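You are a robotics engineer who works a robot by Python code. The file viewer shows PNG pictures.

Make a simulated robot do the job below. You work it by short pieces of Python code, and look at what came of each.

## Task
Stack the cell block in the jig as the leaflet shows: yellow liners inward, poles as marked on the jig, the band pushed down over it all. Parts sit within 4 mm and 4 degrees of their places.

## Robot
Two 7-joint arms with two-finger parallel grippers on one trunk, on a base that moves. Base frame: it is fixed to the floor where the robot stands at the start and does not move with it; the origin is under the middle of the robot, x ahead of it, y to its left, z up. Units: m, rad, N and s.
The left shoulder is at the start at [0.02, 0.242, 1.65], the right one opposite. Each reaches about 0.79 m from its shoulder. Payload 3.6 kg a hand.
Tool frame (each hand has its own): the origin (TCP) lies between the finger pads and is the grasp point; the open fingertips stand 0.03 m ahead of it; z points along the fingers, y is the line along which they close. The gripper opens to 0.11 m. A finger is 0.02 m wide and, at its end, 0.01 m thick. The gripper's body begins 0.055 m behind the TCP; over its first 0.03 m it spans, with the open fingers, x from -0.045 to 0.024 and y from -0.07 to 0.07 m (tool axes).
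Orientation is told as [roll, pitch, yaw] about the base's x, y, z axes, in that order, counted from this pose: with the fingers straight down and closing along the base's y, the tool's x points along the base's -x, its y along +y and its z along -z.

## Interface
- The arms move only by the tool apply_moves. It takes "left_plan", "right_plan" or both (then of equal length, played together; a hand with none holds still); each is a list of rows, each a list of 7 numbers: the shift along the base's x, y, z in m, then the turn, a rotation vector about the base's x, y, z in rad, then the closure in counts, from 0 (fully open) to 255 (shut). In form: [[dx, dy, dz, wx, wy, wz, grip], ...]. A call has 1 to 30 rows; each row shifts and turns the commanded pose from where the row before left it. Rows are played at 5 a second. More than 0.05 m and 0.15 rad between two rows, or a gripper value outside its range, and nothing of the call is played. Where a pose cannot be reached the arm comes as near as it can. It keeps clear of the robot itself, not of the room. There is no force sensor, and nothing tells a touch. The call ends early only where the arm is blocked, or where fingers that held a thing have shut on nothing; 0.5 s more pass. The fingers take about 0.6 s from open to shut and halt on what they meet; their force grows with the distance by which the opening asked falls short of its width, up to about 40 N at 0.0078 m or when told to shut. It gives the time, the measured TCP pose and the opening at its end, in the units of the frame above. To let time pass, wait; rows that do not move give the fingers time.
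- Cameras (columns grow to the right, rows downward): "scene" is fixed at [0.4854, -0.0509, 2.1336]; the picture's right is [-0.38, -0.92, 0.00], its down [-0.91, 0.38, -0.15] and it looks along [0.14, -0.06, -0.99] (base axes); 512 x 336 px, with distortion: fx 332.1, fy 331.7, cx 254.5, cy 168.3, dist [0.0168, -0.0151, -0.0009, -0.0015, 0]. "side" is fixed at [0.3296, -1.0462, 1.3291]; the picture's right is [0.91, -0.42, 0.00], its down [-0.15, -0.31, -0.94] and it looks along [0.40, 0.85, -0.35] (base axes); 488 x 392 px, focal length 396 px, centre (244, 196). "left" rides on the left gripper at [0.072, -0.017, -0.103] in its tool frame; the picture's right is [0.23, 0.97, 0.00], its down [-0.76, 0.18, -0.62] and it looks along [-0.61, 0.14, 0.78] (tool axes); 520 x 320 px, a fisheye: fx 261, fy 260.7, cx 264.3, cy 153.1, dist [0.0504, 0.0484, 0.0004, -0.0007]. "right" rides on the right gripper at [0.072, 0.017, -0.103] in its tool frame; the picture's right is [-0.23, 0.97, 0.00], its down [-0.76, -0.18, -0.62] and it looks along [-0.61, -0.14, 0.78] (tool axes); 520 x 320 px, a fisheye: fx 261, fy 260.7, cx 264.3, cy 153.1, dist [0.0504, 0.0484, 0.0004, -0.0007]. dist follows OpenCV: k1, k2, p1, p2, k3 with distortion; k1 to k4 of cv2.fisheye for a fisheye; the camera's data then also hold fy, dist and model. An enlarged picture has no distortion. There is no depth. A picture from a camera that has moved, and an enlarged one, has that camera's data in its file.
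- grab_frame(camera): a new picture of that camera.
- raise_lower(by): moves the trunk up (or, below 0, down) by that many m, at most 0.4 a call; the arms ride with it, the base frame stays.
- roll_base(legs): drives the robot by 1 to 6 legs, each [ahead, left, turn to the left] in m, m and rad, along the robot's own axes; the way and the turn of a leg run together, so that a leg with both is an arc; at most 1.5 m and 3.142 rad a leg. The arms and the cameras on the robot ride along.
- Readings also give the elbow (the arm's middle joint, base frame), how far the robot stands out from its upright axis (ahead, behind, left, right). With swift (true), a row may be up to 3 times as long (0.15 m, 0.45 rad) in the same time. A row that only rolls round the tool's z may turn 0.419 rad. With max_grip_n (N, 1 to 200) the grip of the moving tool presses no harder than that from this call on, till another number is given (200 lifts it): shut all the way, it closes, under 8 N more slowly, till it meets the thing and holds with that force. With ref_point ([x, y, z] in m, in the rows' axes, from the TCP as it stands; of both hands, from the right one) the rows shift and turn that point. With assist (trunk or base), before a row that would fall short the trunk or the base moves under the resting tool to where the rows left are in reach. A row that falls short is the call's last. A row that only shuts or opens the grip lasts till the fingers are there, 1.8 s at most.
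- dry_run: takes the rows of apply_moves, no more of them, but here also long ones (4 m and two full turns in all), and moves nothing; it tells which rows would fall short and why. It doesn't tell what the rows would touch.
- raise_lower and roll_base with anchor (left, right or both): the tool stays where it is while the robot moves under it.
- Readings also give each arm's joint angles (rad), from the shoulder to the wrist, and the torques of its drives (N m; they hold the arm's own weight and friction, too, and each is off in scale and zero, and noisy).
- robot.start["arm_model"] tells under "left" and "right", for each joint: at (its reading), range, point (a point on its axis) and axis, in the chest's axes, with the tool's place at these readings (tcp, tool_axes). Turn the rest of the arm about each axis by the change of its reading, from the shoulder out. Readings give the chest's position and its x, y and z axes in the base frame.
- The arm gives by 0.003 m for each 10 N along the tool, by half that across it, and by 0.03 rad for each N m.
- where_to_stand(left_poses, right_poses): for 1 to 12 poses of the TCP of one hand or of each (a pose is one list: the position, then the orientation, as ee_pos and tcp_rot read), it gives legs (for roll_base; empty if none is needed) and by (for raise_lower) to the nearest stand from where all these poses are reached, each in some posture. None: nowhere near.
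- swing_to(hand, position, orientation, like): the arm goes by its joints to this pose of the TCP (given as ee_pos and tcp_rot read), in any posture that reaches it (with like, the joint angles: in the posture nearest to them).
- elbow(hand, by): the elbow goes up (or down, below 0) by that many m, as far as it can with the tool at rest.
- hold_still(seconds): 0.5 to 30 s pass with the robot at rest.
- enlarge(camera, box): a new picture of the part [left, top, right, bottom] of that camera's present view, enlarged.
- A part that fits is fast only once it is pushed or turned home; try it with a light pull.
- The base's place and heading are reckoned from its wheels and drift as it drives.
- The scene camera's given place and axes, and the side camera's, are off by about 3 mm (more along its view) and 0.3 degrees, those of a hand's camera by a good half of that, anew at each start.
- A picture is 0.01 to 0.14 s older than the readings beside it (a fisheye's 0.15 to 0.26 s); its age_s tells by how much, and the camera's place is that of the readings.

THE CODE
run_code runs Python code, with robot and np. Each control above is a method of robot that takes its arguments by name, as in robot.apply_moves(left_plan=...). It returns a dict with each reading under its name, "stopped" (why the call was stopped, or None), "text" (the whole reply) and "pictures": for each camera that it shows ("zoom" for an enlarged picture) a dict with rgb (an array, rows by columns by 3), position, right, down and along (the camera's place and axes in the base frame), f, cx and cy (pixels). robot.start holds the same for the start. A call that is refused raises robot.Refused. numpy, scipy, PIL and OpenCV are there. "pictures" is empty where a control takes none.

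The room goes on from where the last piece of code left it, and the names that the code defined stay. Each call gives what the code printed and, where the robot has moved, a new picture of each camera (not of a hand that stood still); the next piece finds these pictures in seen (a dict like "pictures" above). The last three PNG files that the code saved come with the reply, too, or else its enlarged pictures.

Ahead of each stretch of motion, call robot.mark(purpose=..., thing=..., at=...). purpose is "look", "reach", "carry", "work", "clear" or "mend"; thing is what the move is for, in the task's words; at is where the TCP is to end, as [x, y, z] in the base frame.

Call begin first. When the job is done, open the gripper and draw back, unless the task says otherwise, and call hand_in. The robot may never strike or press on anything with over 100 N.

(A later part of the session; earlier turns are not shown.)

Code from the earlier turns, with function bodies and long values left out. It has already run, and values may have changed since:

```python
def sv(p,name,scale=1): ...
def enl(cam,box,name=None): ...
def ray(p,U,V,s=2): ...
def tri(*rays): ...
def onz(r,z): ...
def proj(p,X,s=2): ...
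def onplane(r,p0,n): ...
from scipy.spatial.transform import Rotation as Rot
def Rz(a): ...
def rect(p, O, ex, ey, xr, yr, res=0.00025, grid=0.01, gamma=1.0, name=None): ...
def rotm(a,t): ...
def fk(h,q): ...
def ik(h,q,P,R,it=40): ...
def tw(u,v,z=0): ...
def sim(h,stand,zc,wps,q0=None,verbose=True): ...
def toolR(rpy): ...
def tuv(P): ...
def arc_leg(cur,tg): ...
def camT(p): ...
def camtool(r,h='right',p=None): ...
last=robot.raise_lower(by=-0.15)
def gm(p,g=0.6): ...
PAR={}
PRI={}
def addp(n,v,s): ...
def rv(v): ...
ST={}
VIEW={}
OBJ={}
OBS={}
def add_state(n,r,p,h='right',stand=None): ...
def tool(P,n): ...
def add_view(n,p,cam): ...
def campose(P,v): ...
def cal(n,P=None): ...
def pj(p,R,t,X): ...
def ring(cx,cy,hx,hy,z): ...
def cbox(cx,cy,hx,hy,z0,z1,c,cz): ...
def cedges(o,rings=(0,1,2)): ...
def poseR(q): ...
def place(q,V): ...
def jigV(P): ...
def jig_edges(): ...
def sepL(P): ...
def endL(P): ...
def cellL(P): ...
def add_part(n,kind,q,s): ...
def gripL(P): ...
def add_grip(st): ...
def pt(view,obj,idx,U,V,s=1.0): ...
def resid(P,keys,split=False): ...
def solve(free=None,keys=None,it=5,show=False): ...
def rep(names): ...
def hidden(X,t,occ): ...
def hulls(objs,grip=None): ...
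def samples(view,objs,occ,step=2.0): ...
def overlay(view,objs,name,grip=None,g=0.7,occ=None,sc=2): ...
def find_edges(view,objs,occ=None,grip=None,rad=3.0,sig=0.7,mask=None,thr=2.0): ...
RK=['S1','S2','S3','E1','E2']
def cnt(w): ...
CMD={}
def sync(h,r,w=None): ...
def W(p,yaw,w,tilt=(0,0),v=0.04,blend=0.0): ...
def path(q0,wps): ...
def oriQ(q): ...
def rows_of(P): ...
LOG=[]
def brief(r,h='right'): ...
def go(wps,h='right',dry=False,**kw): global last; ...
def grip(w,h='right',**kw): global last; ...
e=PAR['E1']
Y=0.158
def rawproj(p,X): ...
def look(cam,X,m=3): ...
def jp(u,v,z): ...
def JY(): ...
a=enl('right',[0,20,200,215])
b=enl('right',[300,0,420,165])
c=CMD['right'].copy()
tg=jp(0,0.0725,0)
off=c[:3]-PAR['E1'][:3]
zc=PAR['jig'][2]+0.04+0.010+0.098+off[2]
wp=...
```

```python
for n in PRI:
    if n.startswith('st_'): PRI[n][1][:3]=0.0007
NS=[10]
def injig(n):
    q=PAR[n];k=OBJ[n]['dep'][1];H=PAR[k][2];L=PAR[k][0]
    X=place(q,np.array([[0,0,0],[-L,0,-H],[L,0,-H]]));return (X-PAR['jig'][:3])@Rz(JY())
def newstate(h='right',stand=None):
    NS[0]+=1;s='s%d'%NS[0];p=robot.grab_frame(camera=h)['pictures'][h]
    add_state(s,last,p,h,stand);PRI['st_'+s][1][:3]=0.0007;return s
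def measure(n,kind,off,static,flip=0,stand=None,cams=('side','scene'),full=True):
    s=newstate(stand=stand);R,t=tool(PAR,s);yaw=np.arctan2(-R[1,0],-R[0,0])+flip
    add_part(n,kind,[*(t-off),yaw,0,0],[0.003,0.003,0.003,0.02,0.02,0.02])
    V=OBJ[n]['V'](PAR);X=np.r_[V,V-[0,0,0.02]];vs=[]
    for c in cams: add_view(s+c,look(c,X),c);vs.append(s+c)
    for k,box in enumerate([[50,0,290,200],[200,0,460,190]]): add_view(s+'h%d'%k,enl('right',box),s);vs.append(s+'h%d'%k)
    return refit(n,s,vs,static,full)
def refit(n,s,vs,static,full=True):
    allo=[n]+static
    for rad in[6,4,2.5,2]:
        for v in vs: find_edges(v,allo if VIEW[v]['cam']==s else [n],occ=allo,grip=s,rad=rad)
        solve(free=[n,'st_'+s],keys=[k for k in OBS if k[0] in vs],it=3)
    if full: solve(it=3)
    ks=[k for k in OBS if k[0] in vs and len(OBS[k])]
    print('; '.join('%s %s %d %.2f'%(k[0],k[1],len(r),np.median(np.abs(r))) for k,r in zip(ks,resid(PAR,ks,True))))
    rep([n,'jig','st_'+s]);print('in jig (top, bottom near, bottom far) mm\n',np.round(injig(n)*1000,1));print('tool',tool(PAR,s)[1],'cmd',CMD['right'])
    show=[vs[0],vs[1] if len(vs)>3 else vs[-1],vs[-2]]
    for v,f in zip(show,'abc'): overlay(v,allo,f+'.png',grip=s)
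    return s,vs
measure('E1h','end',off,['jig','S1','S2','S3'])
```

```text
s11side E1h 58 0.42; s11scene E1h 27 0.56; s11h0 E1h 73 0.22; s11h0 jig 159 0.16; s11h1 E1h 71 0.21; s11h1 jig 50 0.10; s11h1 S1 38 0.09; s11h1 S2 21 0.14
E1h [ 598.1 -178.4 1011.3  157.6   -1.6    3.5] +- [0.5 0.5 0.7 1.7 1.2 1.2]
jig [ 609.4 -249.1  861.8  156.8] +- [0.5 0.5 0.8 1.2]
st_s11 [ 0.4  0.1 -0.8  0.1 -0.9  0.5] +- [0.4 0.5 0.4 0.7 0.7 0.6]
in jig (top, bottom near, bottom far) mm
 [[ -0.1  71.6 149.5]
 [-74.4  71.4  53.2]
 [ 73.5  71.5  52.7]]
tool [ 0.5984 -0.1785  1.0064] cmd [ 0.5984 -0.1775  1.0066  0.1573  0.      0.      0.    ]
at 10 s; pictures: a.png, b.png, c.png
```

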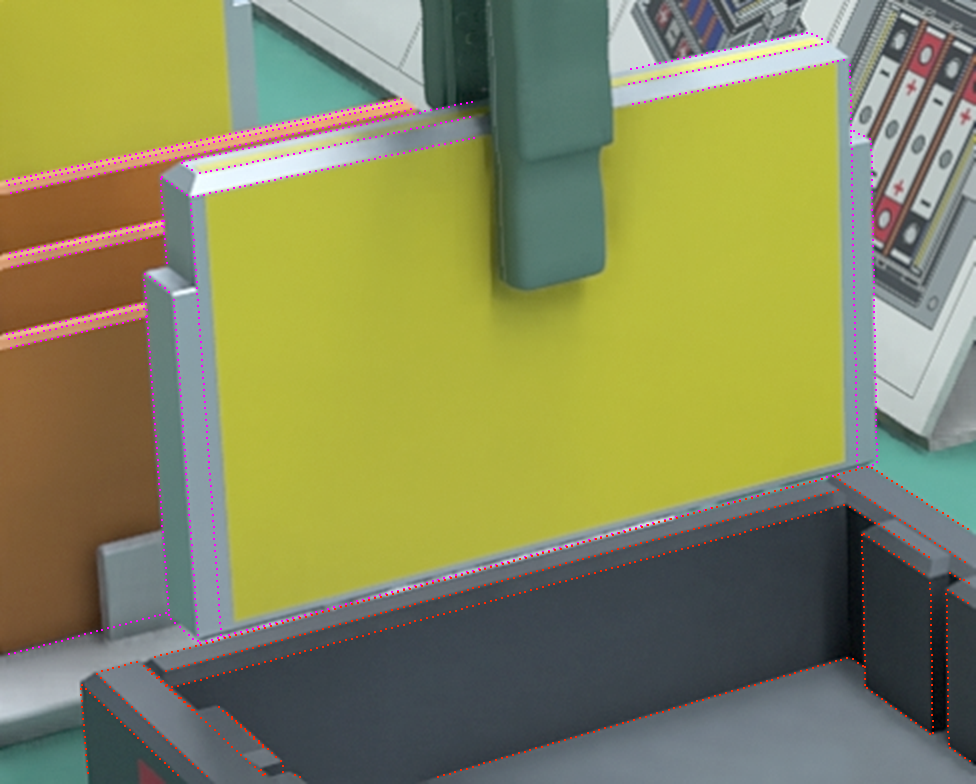

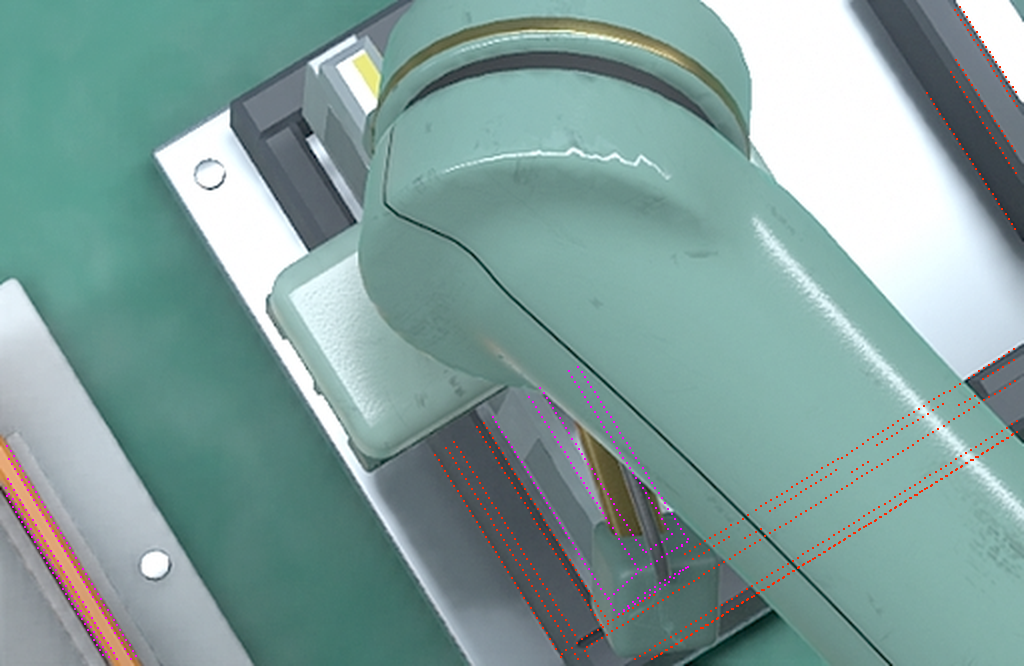

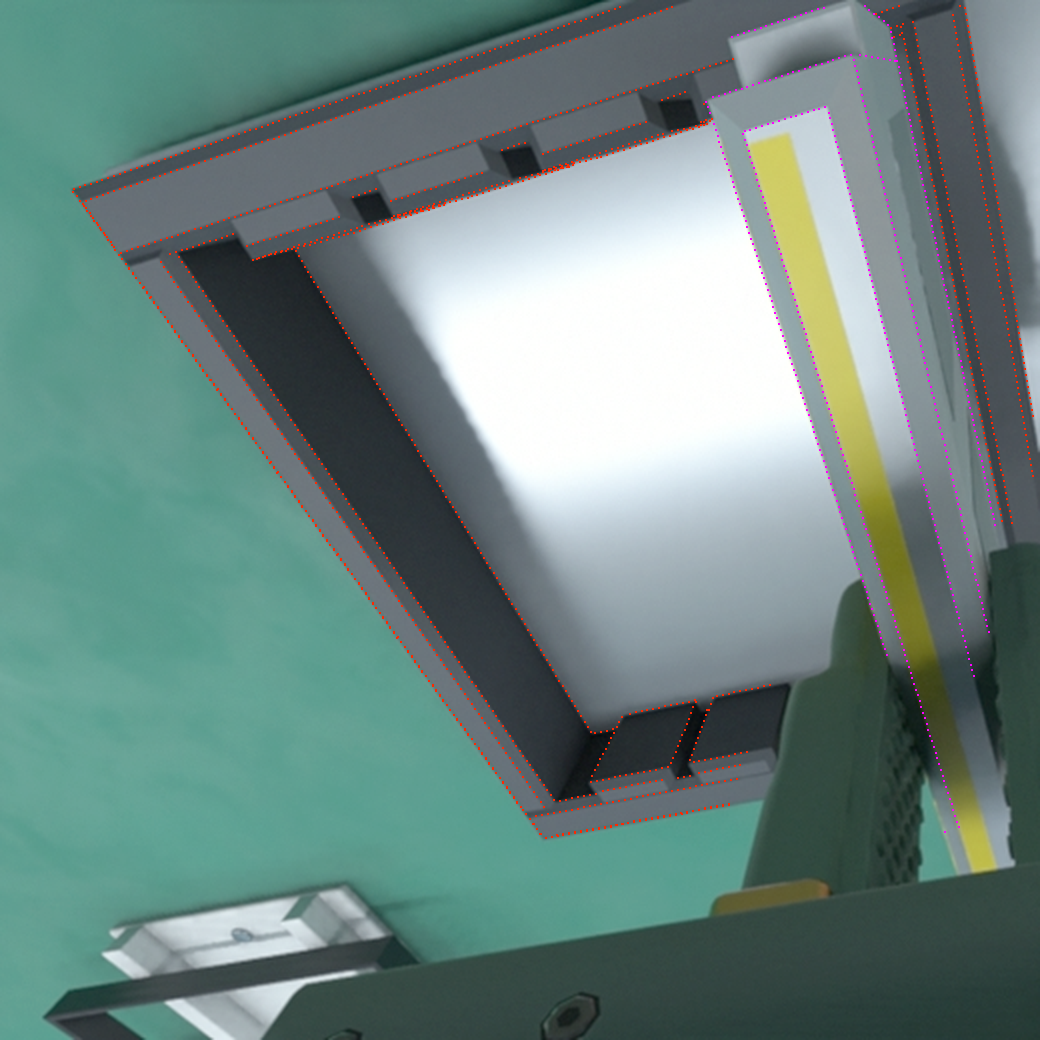

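```python
for k in list(OBS):
    if k[0]=='s11scene': del OBS[k]
def insert(n,v,ztop,pre=0.008,vv=0.012,tilt=True):
    X=injig(n);c=CMD['right'].copy();q=PAR[n]
    dyaw=-((q[3]-JY()+np.pi/2)%np.pi-np.pi/2)
    b=(X[1]+X[2])/2;d=Rz(JY())@np.array([-b[0],v-b[1],0]);d2=Rz(JY())@np.array([-X[0,0],v-X[0,1],0])
    dz=ztop-X[0,2];print('corr',d,d2,dyaw,dz)
    return go([W(c[:3]+d+[0,0,-pre],c[3]+dyaw,c[6],c[4:6],v=0.008),W(c[:3]+(d+d2)/2+[0,0,dz],c[3]+dyaw,c[6],c[4:6],v=vv)])
insert('E1h',0.0725,0.098)
measure('E1j','end',off,['jig','S1','S2','S3'],cams=('side',),full=False)
```

```text
corr [0.0003 0.0011 0.    ] [-0.      0.0009  0.    ] -0.0007873444492760839 -0.05151276879928107
t 11.9 stop None pos [0.5982, -0.1781, 0.9539] rot [-0.003, -0.003, 0.158] open 0.0137 err mm [-0.3 -1.6 -1.2] 
   q [-0.265, 0.272, 0.314, 1.635, 0.873, -1.749, 0.754] tq [4.02, 4.56, 2.06, 7.33, 0.18, -0.13, 0.01] chest z 1.5005
s12side E1j 68 0.30; s12h0 E1j 59 0.13; s12h0 jig 163 0.10; s12h1 E1j 58 0.16; s12h1 jig 27 0.08; s12h1 S1 18 0.21; s12h1 S2 1 0.05
E1j [ 597.3 -177.3  959.1  155.7    7.2   -2. ] +- [0.1 0.1 0.1 1.2 3.  1.4]
jig [ 609.4 -249.1  861.8  156.8] +- [0.5 0.5 0.8 1.2]
st_s12 [ 0.2  0.9 -0.5  0.6  0.7 -0.1] +- [0.1 0.1 0.1 0.5 0.7 0.4]
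in jig (top, bottom near, bottom far) mm
 [[ -0.8  72.8  97.3]
 [-74.5  73.6   0.6]
 [ 73.4  73.5   0.9]]
tool [ 0.5976 -0.1772  0.9543] cmd [ 0.5985 -0.1765  0.9551  0.1565  0.      0.      0.    ]
at 12 s; pictures: scene, right, side, a.png, b.png, c.png
```

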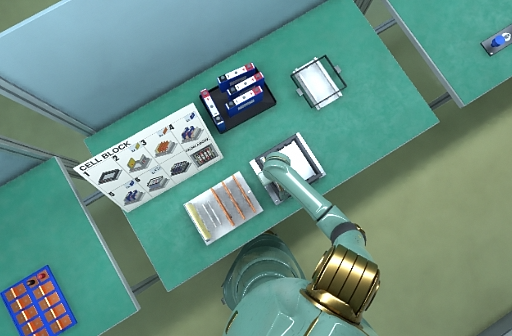

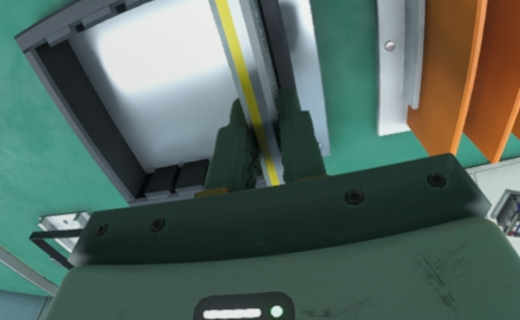

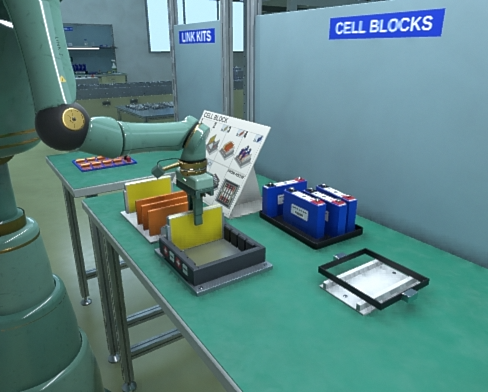

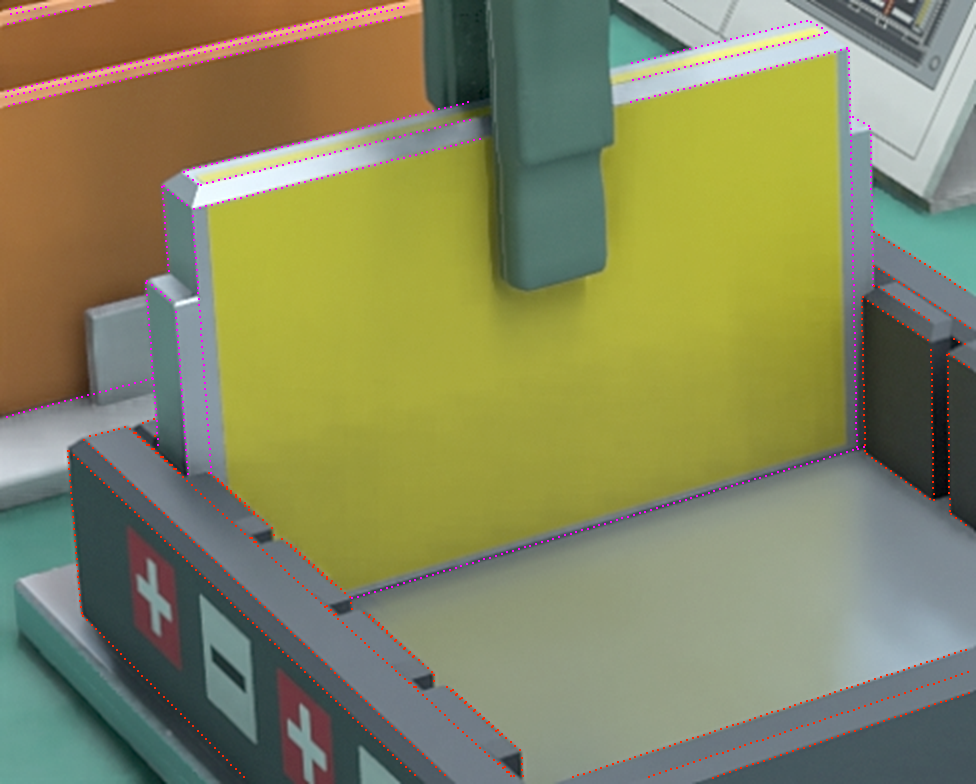

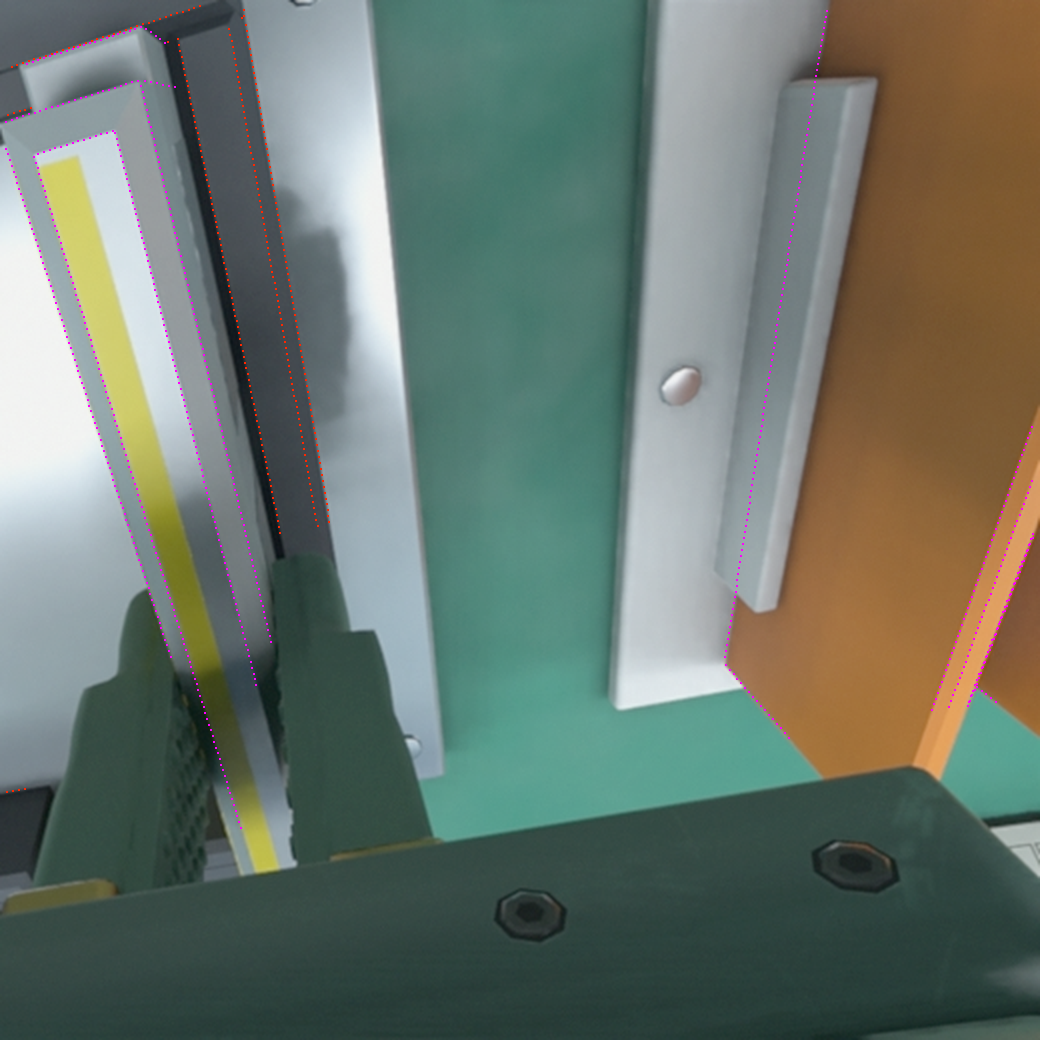

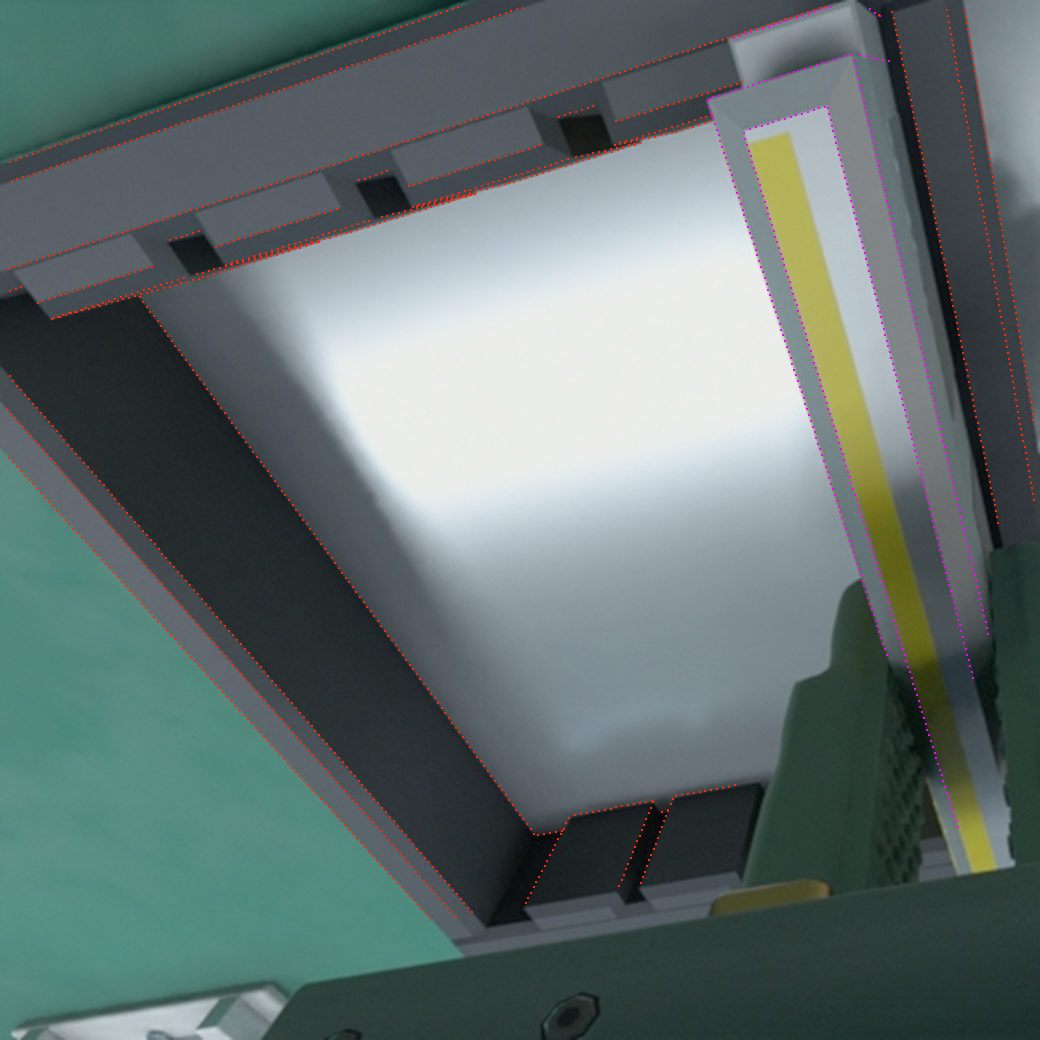

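```python
c=CMD['right'].copy();e=PAR['E2'];Y=0.157;tg=jp(0,-0.0725,0)
def plan(y0,y1):
    return [W([c[0],c[1],1.01],c[3],0.038),W([e[0],e[1],1.01],y0,0.038),W([e[0],e[1],0.9517],y0,0.038),W([e[0],e[1],1.075],y0,0.038),W([tg[0],tg[1],1.075],y1,0.038),W([tg[0],tg[1],0.955],y1,0.038)]
def drywp(wps,h='right'):
    Q=[CMD[h]]
    for w in wps:
        n=int(np.ceil(abs(w['q'][3]-Q[-1][3])/1.6)) or 1;a=Q[-1]
        Q+=[a+(w['q']-a)*(k+1)/n for k in range(n)]
    print(len(Q)-1,robot.dry_run(**{h+'_plan':rows_of(np.array(Q))})['text'])
drywp(plan(Y,Y+np.pi));drywp(plan(Y+np.pi,Y))
w=plan(Y,Y+np.pi)
for n,v in[('S1',-0.0342),('S2',0),('S3',0.0342)]:
    s=PAR[n];t=jp(0,v,0);w+=[W([*w[-1]['q'][:2],1.01],Y+np.pi,.03),W([s[0],s[1],1.01],Y+np.pi,.03),W([s[0],s[1],.935],Y+np.pi,.03),W([s[0],s[1],1.05],Y+np.pi,.03),W([t[0],t[1],1.05],Y+np.pi,.03),W([t[0],t[1],.94],Y+np.pi,.03)]
drywp(w)
```

```text
7 every row is in reach
8 every row is in reach
25 every row is in reach
at 12 s; pictures: scene, side
```

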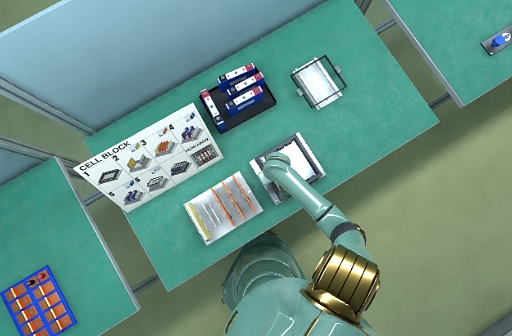

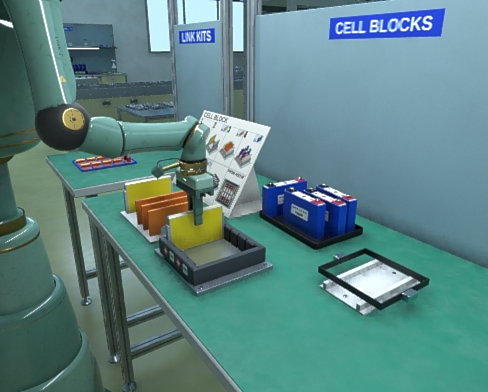

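```python
def fl(x): return [float(a) for a in x[:3]]
def release_and_fetch(prev,n,thing,yaw,w,dz,zt=1.012,w0=None):
    c=CMD['right'].copy();e=PAR[n];w0=w0 or w
    robot.mark(purpose='clear',thing=prev,at=fl(c));grip(w0)
    robot.mark(purpose='reach',thing=thing,at=fl(e[:3]+[0,0,dz]))
    go([W([c[0],c[1],zt],c[3],w0,blend=0.015),W([e[0],e[1],zt],yaw,w,v=0.048,blend=0.015),W(e[:3]+[0,0,dz],yaw,w,v=0.022)])
    assert np.abs(np.array(last['right_ee_pos'])-CMD['right'][:3]).max()<0.004
    grip(0)
def carry(thing,v,yaw,zt,zh,zend):
    c=CMD['right'].copy();tg=jp(0,v,0)
    robot.mark(purpose='carry',thing=thing,at=fl([tg[0],tg[1],zend]))
    go([W([c[0],c[1],zt],c[3],0,blend=0.02),W([tg[0],tg[1],zt],yaw,0,blend=0.02),W([tg[0],tg[1],zh],yaw,0,v=0.02)])
release_and_fetch('left end plate with yellow liner','E2','right end plate with yellow liner',Y,0.038,-0.003)
assert 0.012<last['right_opening']<0.015
carry('right end plate with yellow liner',-0.0725,JY()+np.pi,1.072,1.006,0.955)
measure('E2h','end',off,['jig','E1j'],cams=('side',))
rep(['m_right','side','scene','gripd'])
```

```text
t 12.4 stop None pos [0.5975, -0.1757, 0.9553] rot [-0.003, -0.003, 0.158] open 0.0379 err mm [-1.   0.8  0.2] 
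   q [-0.267, 0.271, 0.314, 1.639, 0.873, -1.751, 0.757] tq [3.2, 4.91, 2.27, 5.68, 0.02, -0.09, -0.07] chest z 1.4998
t 15.2 stop None pos [0.5492, 0.1357, 0.9509] rot [-0.002, 0.001, 0.159] open 0.0379 err mm [ 0.8 -0.4 -1. ] 
   q [0.23, -0.042, -0.262, 1.23, 0.562, -1.756, 1.307] tq [9.96, -2.51, -0.15, 6.3, -0.01, 0.05, -0.06] chest z 1.4993
t 15.8 stop None pos [0.5493, 0.1361, 0.9504] rot [0.0, 0.001, 0.159] open 0.0136 err mm [ 0.9  0.  -1.5] 
   q [0.23, -0.042, -0.264, 1.229, 0.56, -1.752, 1.306] tq [10.07, -2.62, -0.02, 6.34, -0.11, -0.05, -0.06] chest z 1.4993
t 22.2 stop None pos [0.618, -0.3214, 1.0054] rot [0.005, 0.001, -2.993] open 0.0137 err mm [-2.8 -0.7 -0.6] 
   q [-0.606, 0.705, 0.408, 1.628, 1.281, -1.531, -2.461] tq [1.33, 10.31, 6.33, 5.16, -0.06, -0.07, 0.03] chest z 1.4988
s13side E2h 64 0.20; s13h0 E2h 65 0.10; s13h0 jig 112 0.17; s13h0 E1j 69 0.37; s13h1 E2h 65 0.12; s13h1 jig 31 0.05
E2h [  619.   -320.2  1010.7 -2993.5    10.8    -2. ] +- [0.4 0.4 0.6 1.6 2.4 1.4]
jig [ 609.4 -249.2  861.8  156.9] +- [0.3 0.4 0.7 1.1]
st_s13 [-0.  -0.2 -0.1 -0.3 -0.5 -0.2] +- [0.5 0.4 0.3 0.9 0.8 0.6]
in jig (top, bottom near, bottom far) mm
 [[ -1.6 -71.7 148.9]
 [ 72.2 -73.3  52.7]
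 [-75.8 -72.   53. ]]
tool [ 0.6176 -0.3204  1.0059] cmd [ 0.6208 -0.3207  1.006   3.2984  0.      0.      0.    ]
m_right [-1.8 -2.1  0.5  1.   0.6  5. ] +- [0.3 0.1 0.6 0.5 0.6 1. ]
side [-8.2 -2.8  1.7 -0.8  1.6 -3.5] +- [1.1 1.3 0.8 0.4 0.4 1.1]
scene [-1.2 -0.8 -2.1 -3.9  2.7 -3.5] +- [2.2 2.1 1.5 1.7 1.7 1.1]
gripd [ 23.6 -64.2  45.9  25.1   9.6  55.9  29.8] +- [0.3 0.6 0.2 0.1 0.2 0.3 0.5]
at 22 s; pictures: scene, right, side, a.png, b.png, c.png
```

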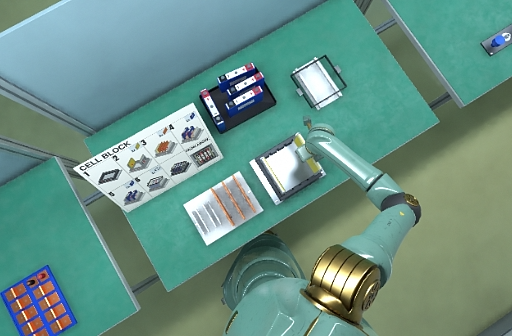

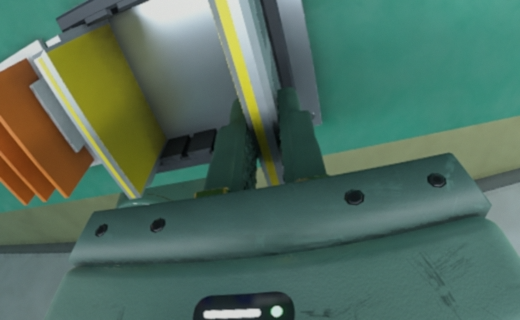

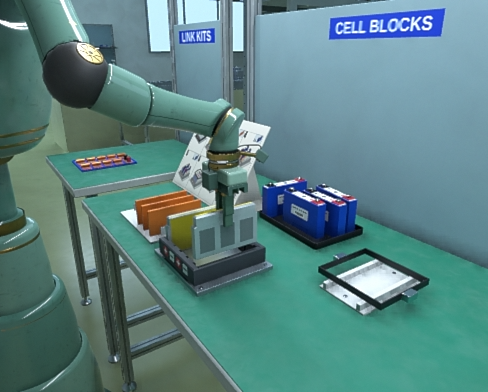

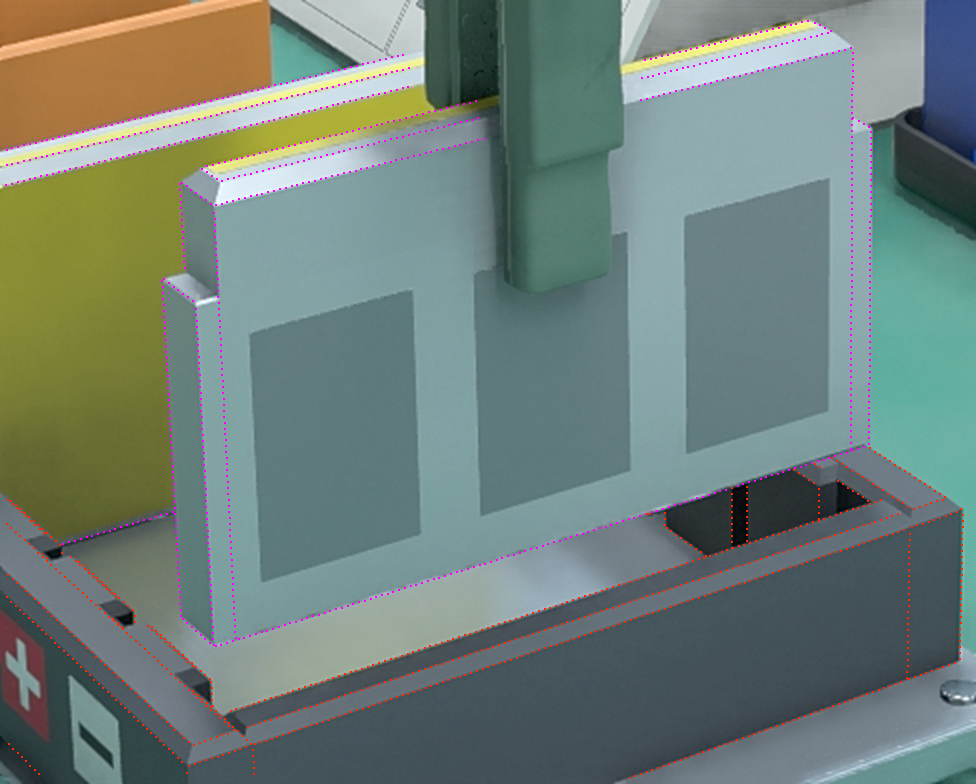

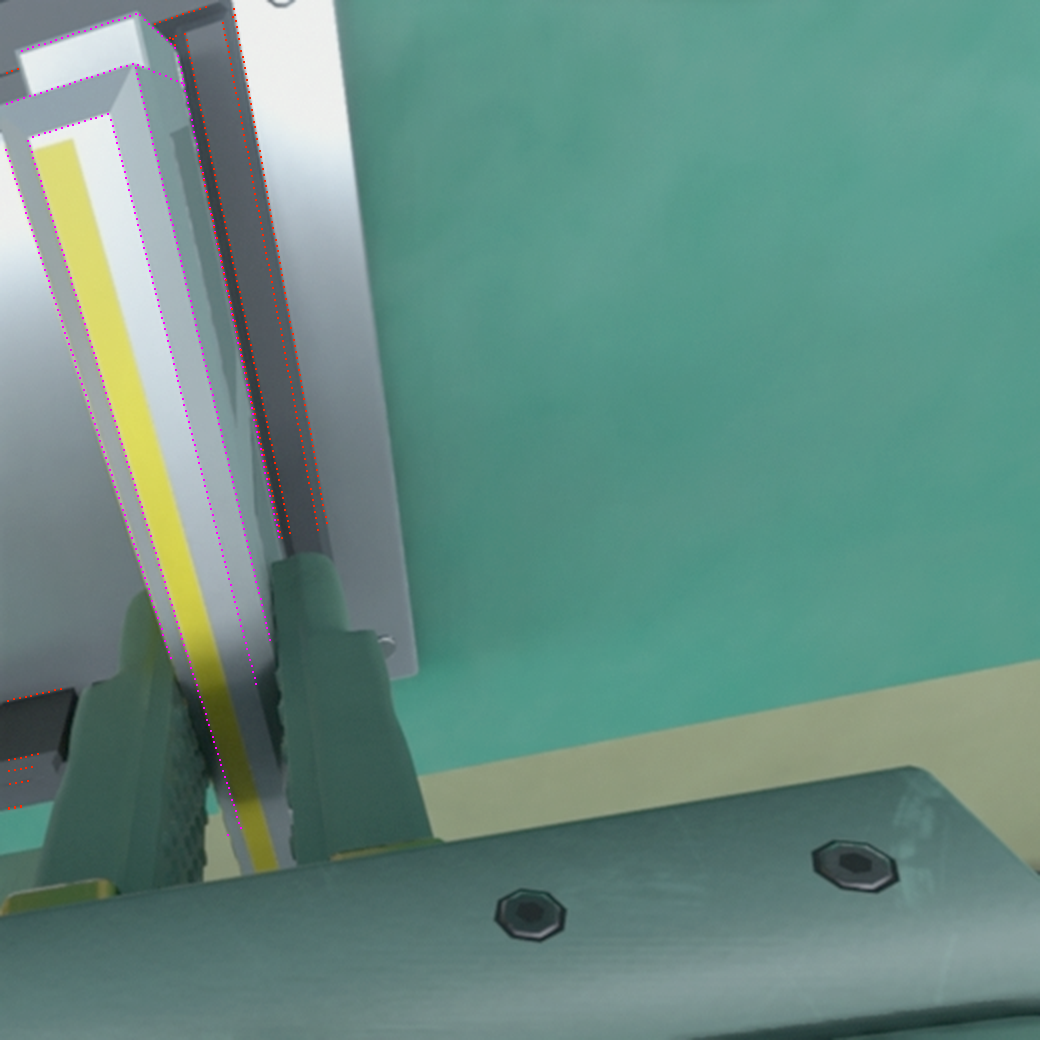

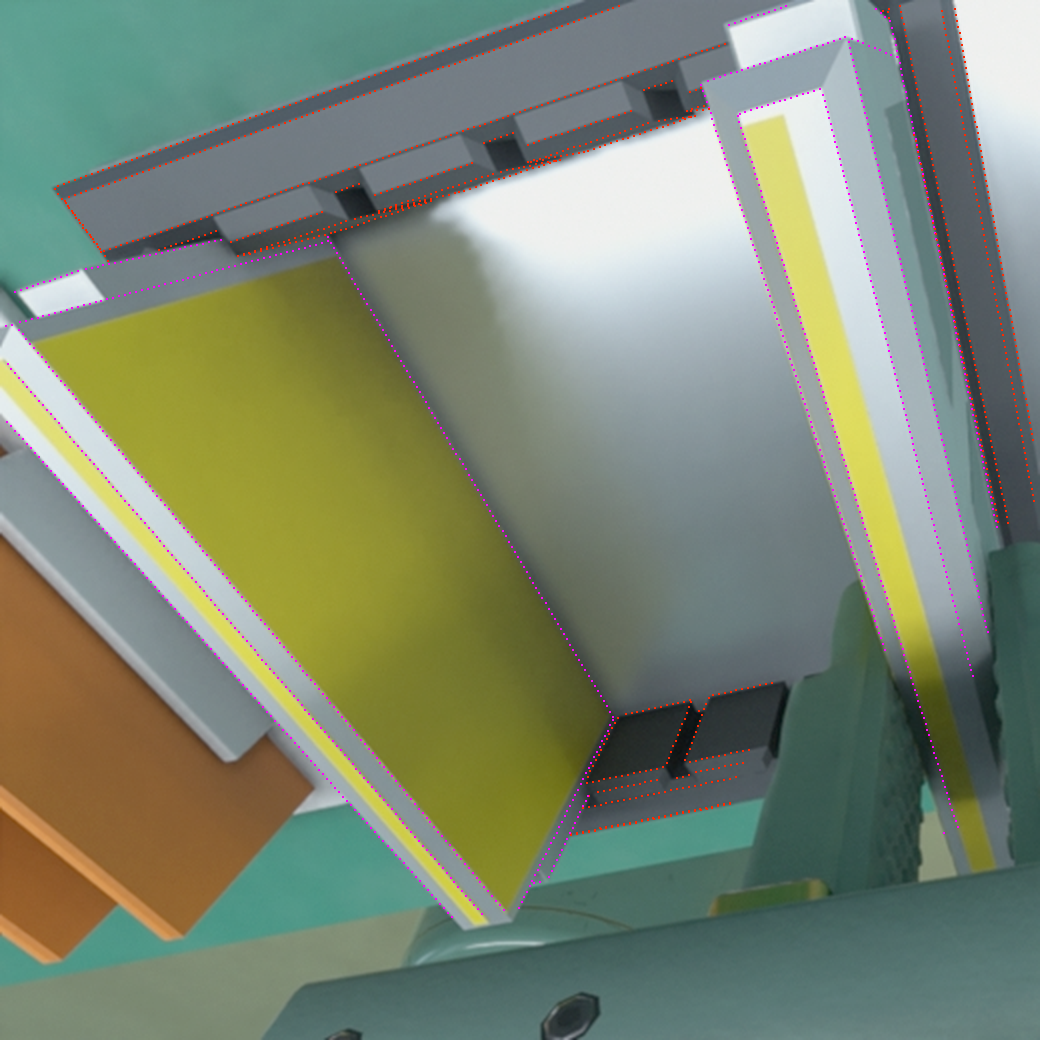

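```python
def drop_obs(f):
    for k in list(OBS):
        if f(k): del OBS[k]
drop_obs(lambda k:k[1]=='E1j' and k[0].startswith('s13'))
insert('E2h',-0.0725,0.0972)
measure('E2j','end',off,['jig','E1j'],cams=('side',),full=False)
drop_obs(lambda k:k[1]=='E1j' and k[0].startswith('s14'))
import os
for f in 'bc': os.remove(f+'.png')
```

```text
corr [0.0017 0.0005 0.    ] [ 0.0017 -0.0006  0.    ] 0.008819469266557523 -0.05173393556240176
t 23.6 stop None pos [0.622, -0.3197, 0.9558] rot [0.005, -0.004, -2.982] open 0.0137 err mm [-0.5  1.   1.5] 
   q [-0.473, 0.653, 0.314, 1.421, 1.183, -1.412, -2.606] tq [3.94, 11.78, 6.54, 6.14, -0.21, 0.59, 0.04] chest z 1.4991
s14side E2j 53 0.30; s14h0 E2j 53 0.13; s14h0 jig 88 0.46; s14h0 E1j 15 0.35; s14h1 E2j 54 0.12; s14h1 jig 27 0.29
E2j [  621.4  -320.3   960.  -2982.6    16.8    -4.4] +- [0.1 0.1 0.1 1.3 4.8 1.8]
jig [ 609.4 -249.2  861.8  156.9] +- [0.3 0.4 0.7 1.1]
st_s14 [-0.4 -0.1  0.4  0.8  1.6  0.6] +- [0.1 0.1 0.1 0.9 0.9 0.5]
in jig (top, bottom near, bottom far) mm
 [[  0.7 -72.1  98.2]
 [ 74.3 -73.6   1.8]
 [-73.8 -73.9   2.5]]
tool [ 0.6207 -0.3205  0.956 ] cmd [ 0.6225 -0.3207  0.9543  3.3072  0.      0.      0.    ]
at 24 s; pictures: scene, right, side, a.png
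```

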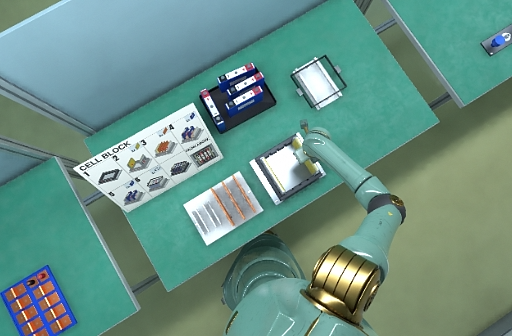

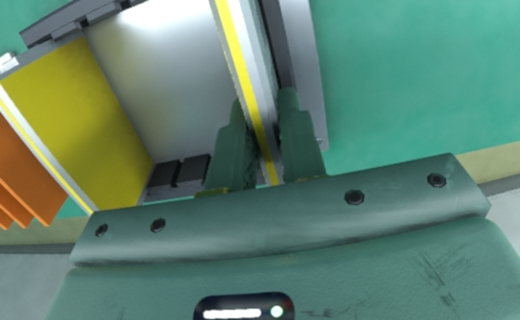

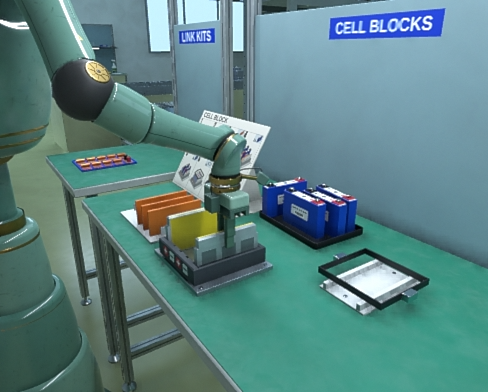

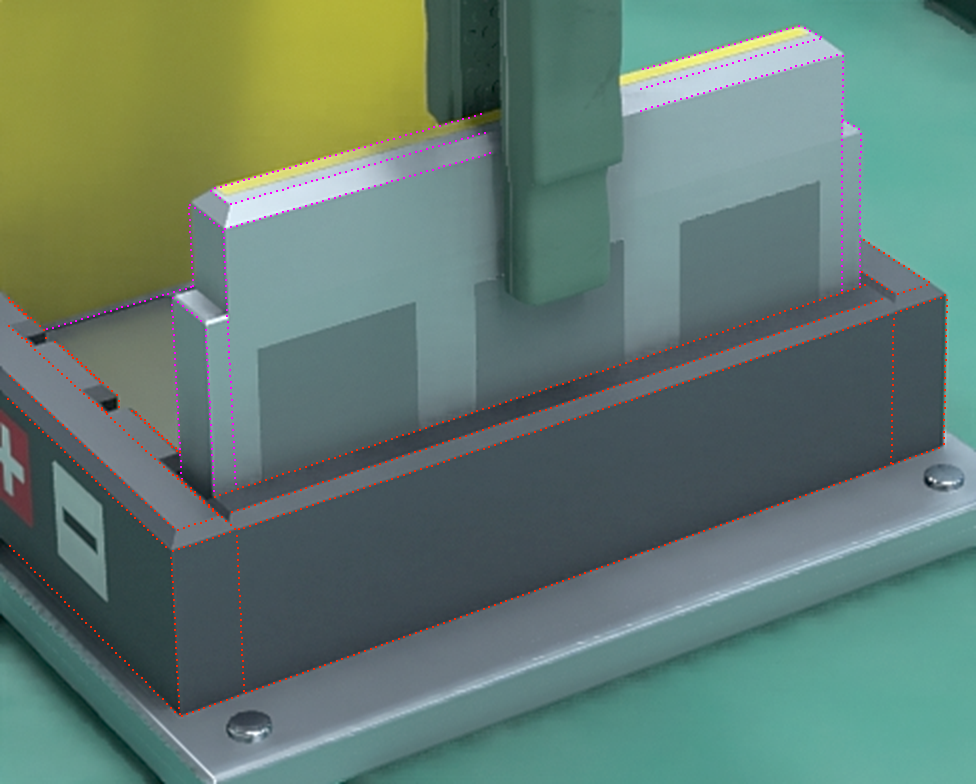

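```python
YR=Y+np.pi+0.004
release_and_fetch('right end plate with yellow liner','S1','first orange separator',YR,0.026,-0.003,w0=0.034)
assert 0.004<last['right_opening']<0.007
carry('first orange separator',0.0342,YR,1.047,0.985,0.934)
measure('S1h','sep',off,['jig','E1j','E2j'],cams=('side',),full=False)
```

```text
t 24.1 stop None pos [0.6229, -0.3188, 0.9561] rot [-0.001, -0.001, -2.981] open 0.0339 err mm [0.4 1.9 1.8] 
   q [-0.473, 0.654, 0.318, 1.417, 1.19, -1.407, -2.615] tq [0.74, 8.58, 4.66, 4.23, -0.11, 0.08, -0.03] chest z 1.5001
t 26.9 stop None pos [0.5764, -0.055, 0.9315] rot [0.003, 0.0, -2.984] open 0.028 err mm [-2.3  0.7  1.8] 
   q [-0.086, 0.412, -0.237, 1.534, 0.864, -1.616, -1.953] tq [5.67, 3.61, 2.55, 5.91, -0.14, 0.05, 0.03] chest z 1.5
t 27.5 stop None pos [0.5767, -0.0554, 0.9315] rot [0.003, 0.0, -2.984] open 0.0054 err mm [-2.   0.3  1.8] 
   q [-0.087, 0.414, -0.237, 1.534, 0.866, -1.614, -1.953] tq [6.41, 2.93, 2.07, 5.44, -0.04, -0.05, 0.04] chest z 1.5
t 30.1 stop None pos [0.6007, -0.2164, 0.985] rot [0.003, 0.0, -2.982] open 0.0054 err mm [-3.4 -1.   0. ] 
   q [-0.421, 0.569, 0.206, 1.723, 1.11, -1.658, -2.232] tq [2.06, 6.76, 4.29, 5.47, -0.15, 0.04, 0.02] chest z 1.5001
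s15side S1h 58 0.32; s15h0 S1h 62 0.08; s15h0 jig 23 0.73; s15h0 E1j 37 0.66; s15h1 S1h 60 0.13; s15h1 jig 39 1.03; s15h1 E1j 19 0.81; s15h1 E2j 23 0.18
S1h [  601.5  -214.5   986.5 -2980.1     1.1    -1.9] +- [0.1 0.1 0.1 1.7 1.5 1.6]
jig [ 609.4 -249.2  861.8  156.9] +- [0.3 0.4 0.7 1.1]
st_s15 [0.6 1.7 0.9 1.7 0.7 1.9] +- [0.1 0.1 0.1 0.8 0.7 0.6]
in jig (top, bottom near, bottom far) mm
 [[ -2.4  35.5 124.6]
 [ 76.5  35.8  50.3]
 [-81.5  35.   50.6]]
tool [ 0.6011 -0.2147  0.9862] cmd [ 0.6041 -0.2154  0.985   3.3026  0.      0.      0.    ]
at 30 s; pictures: scene, right, side, a.png, b.png, c.png
```

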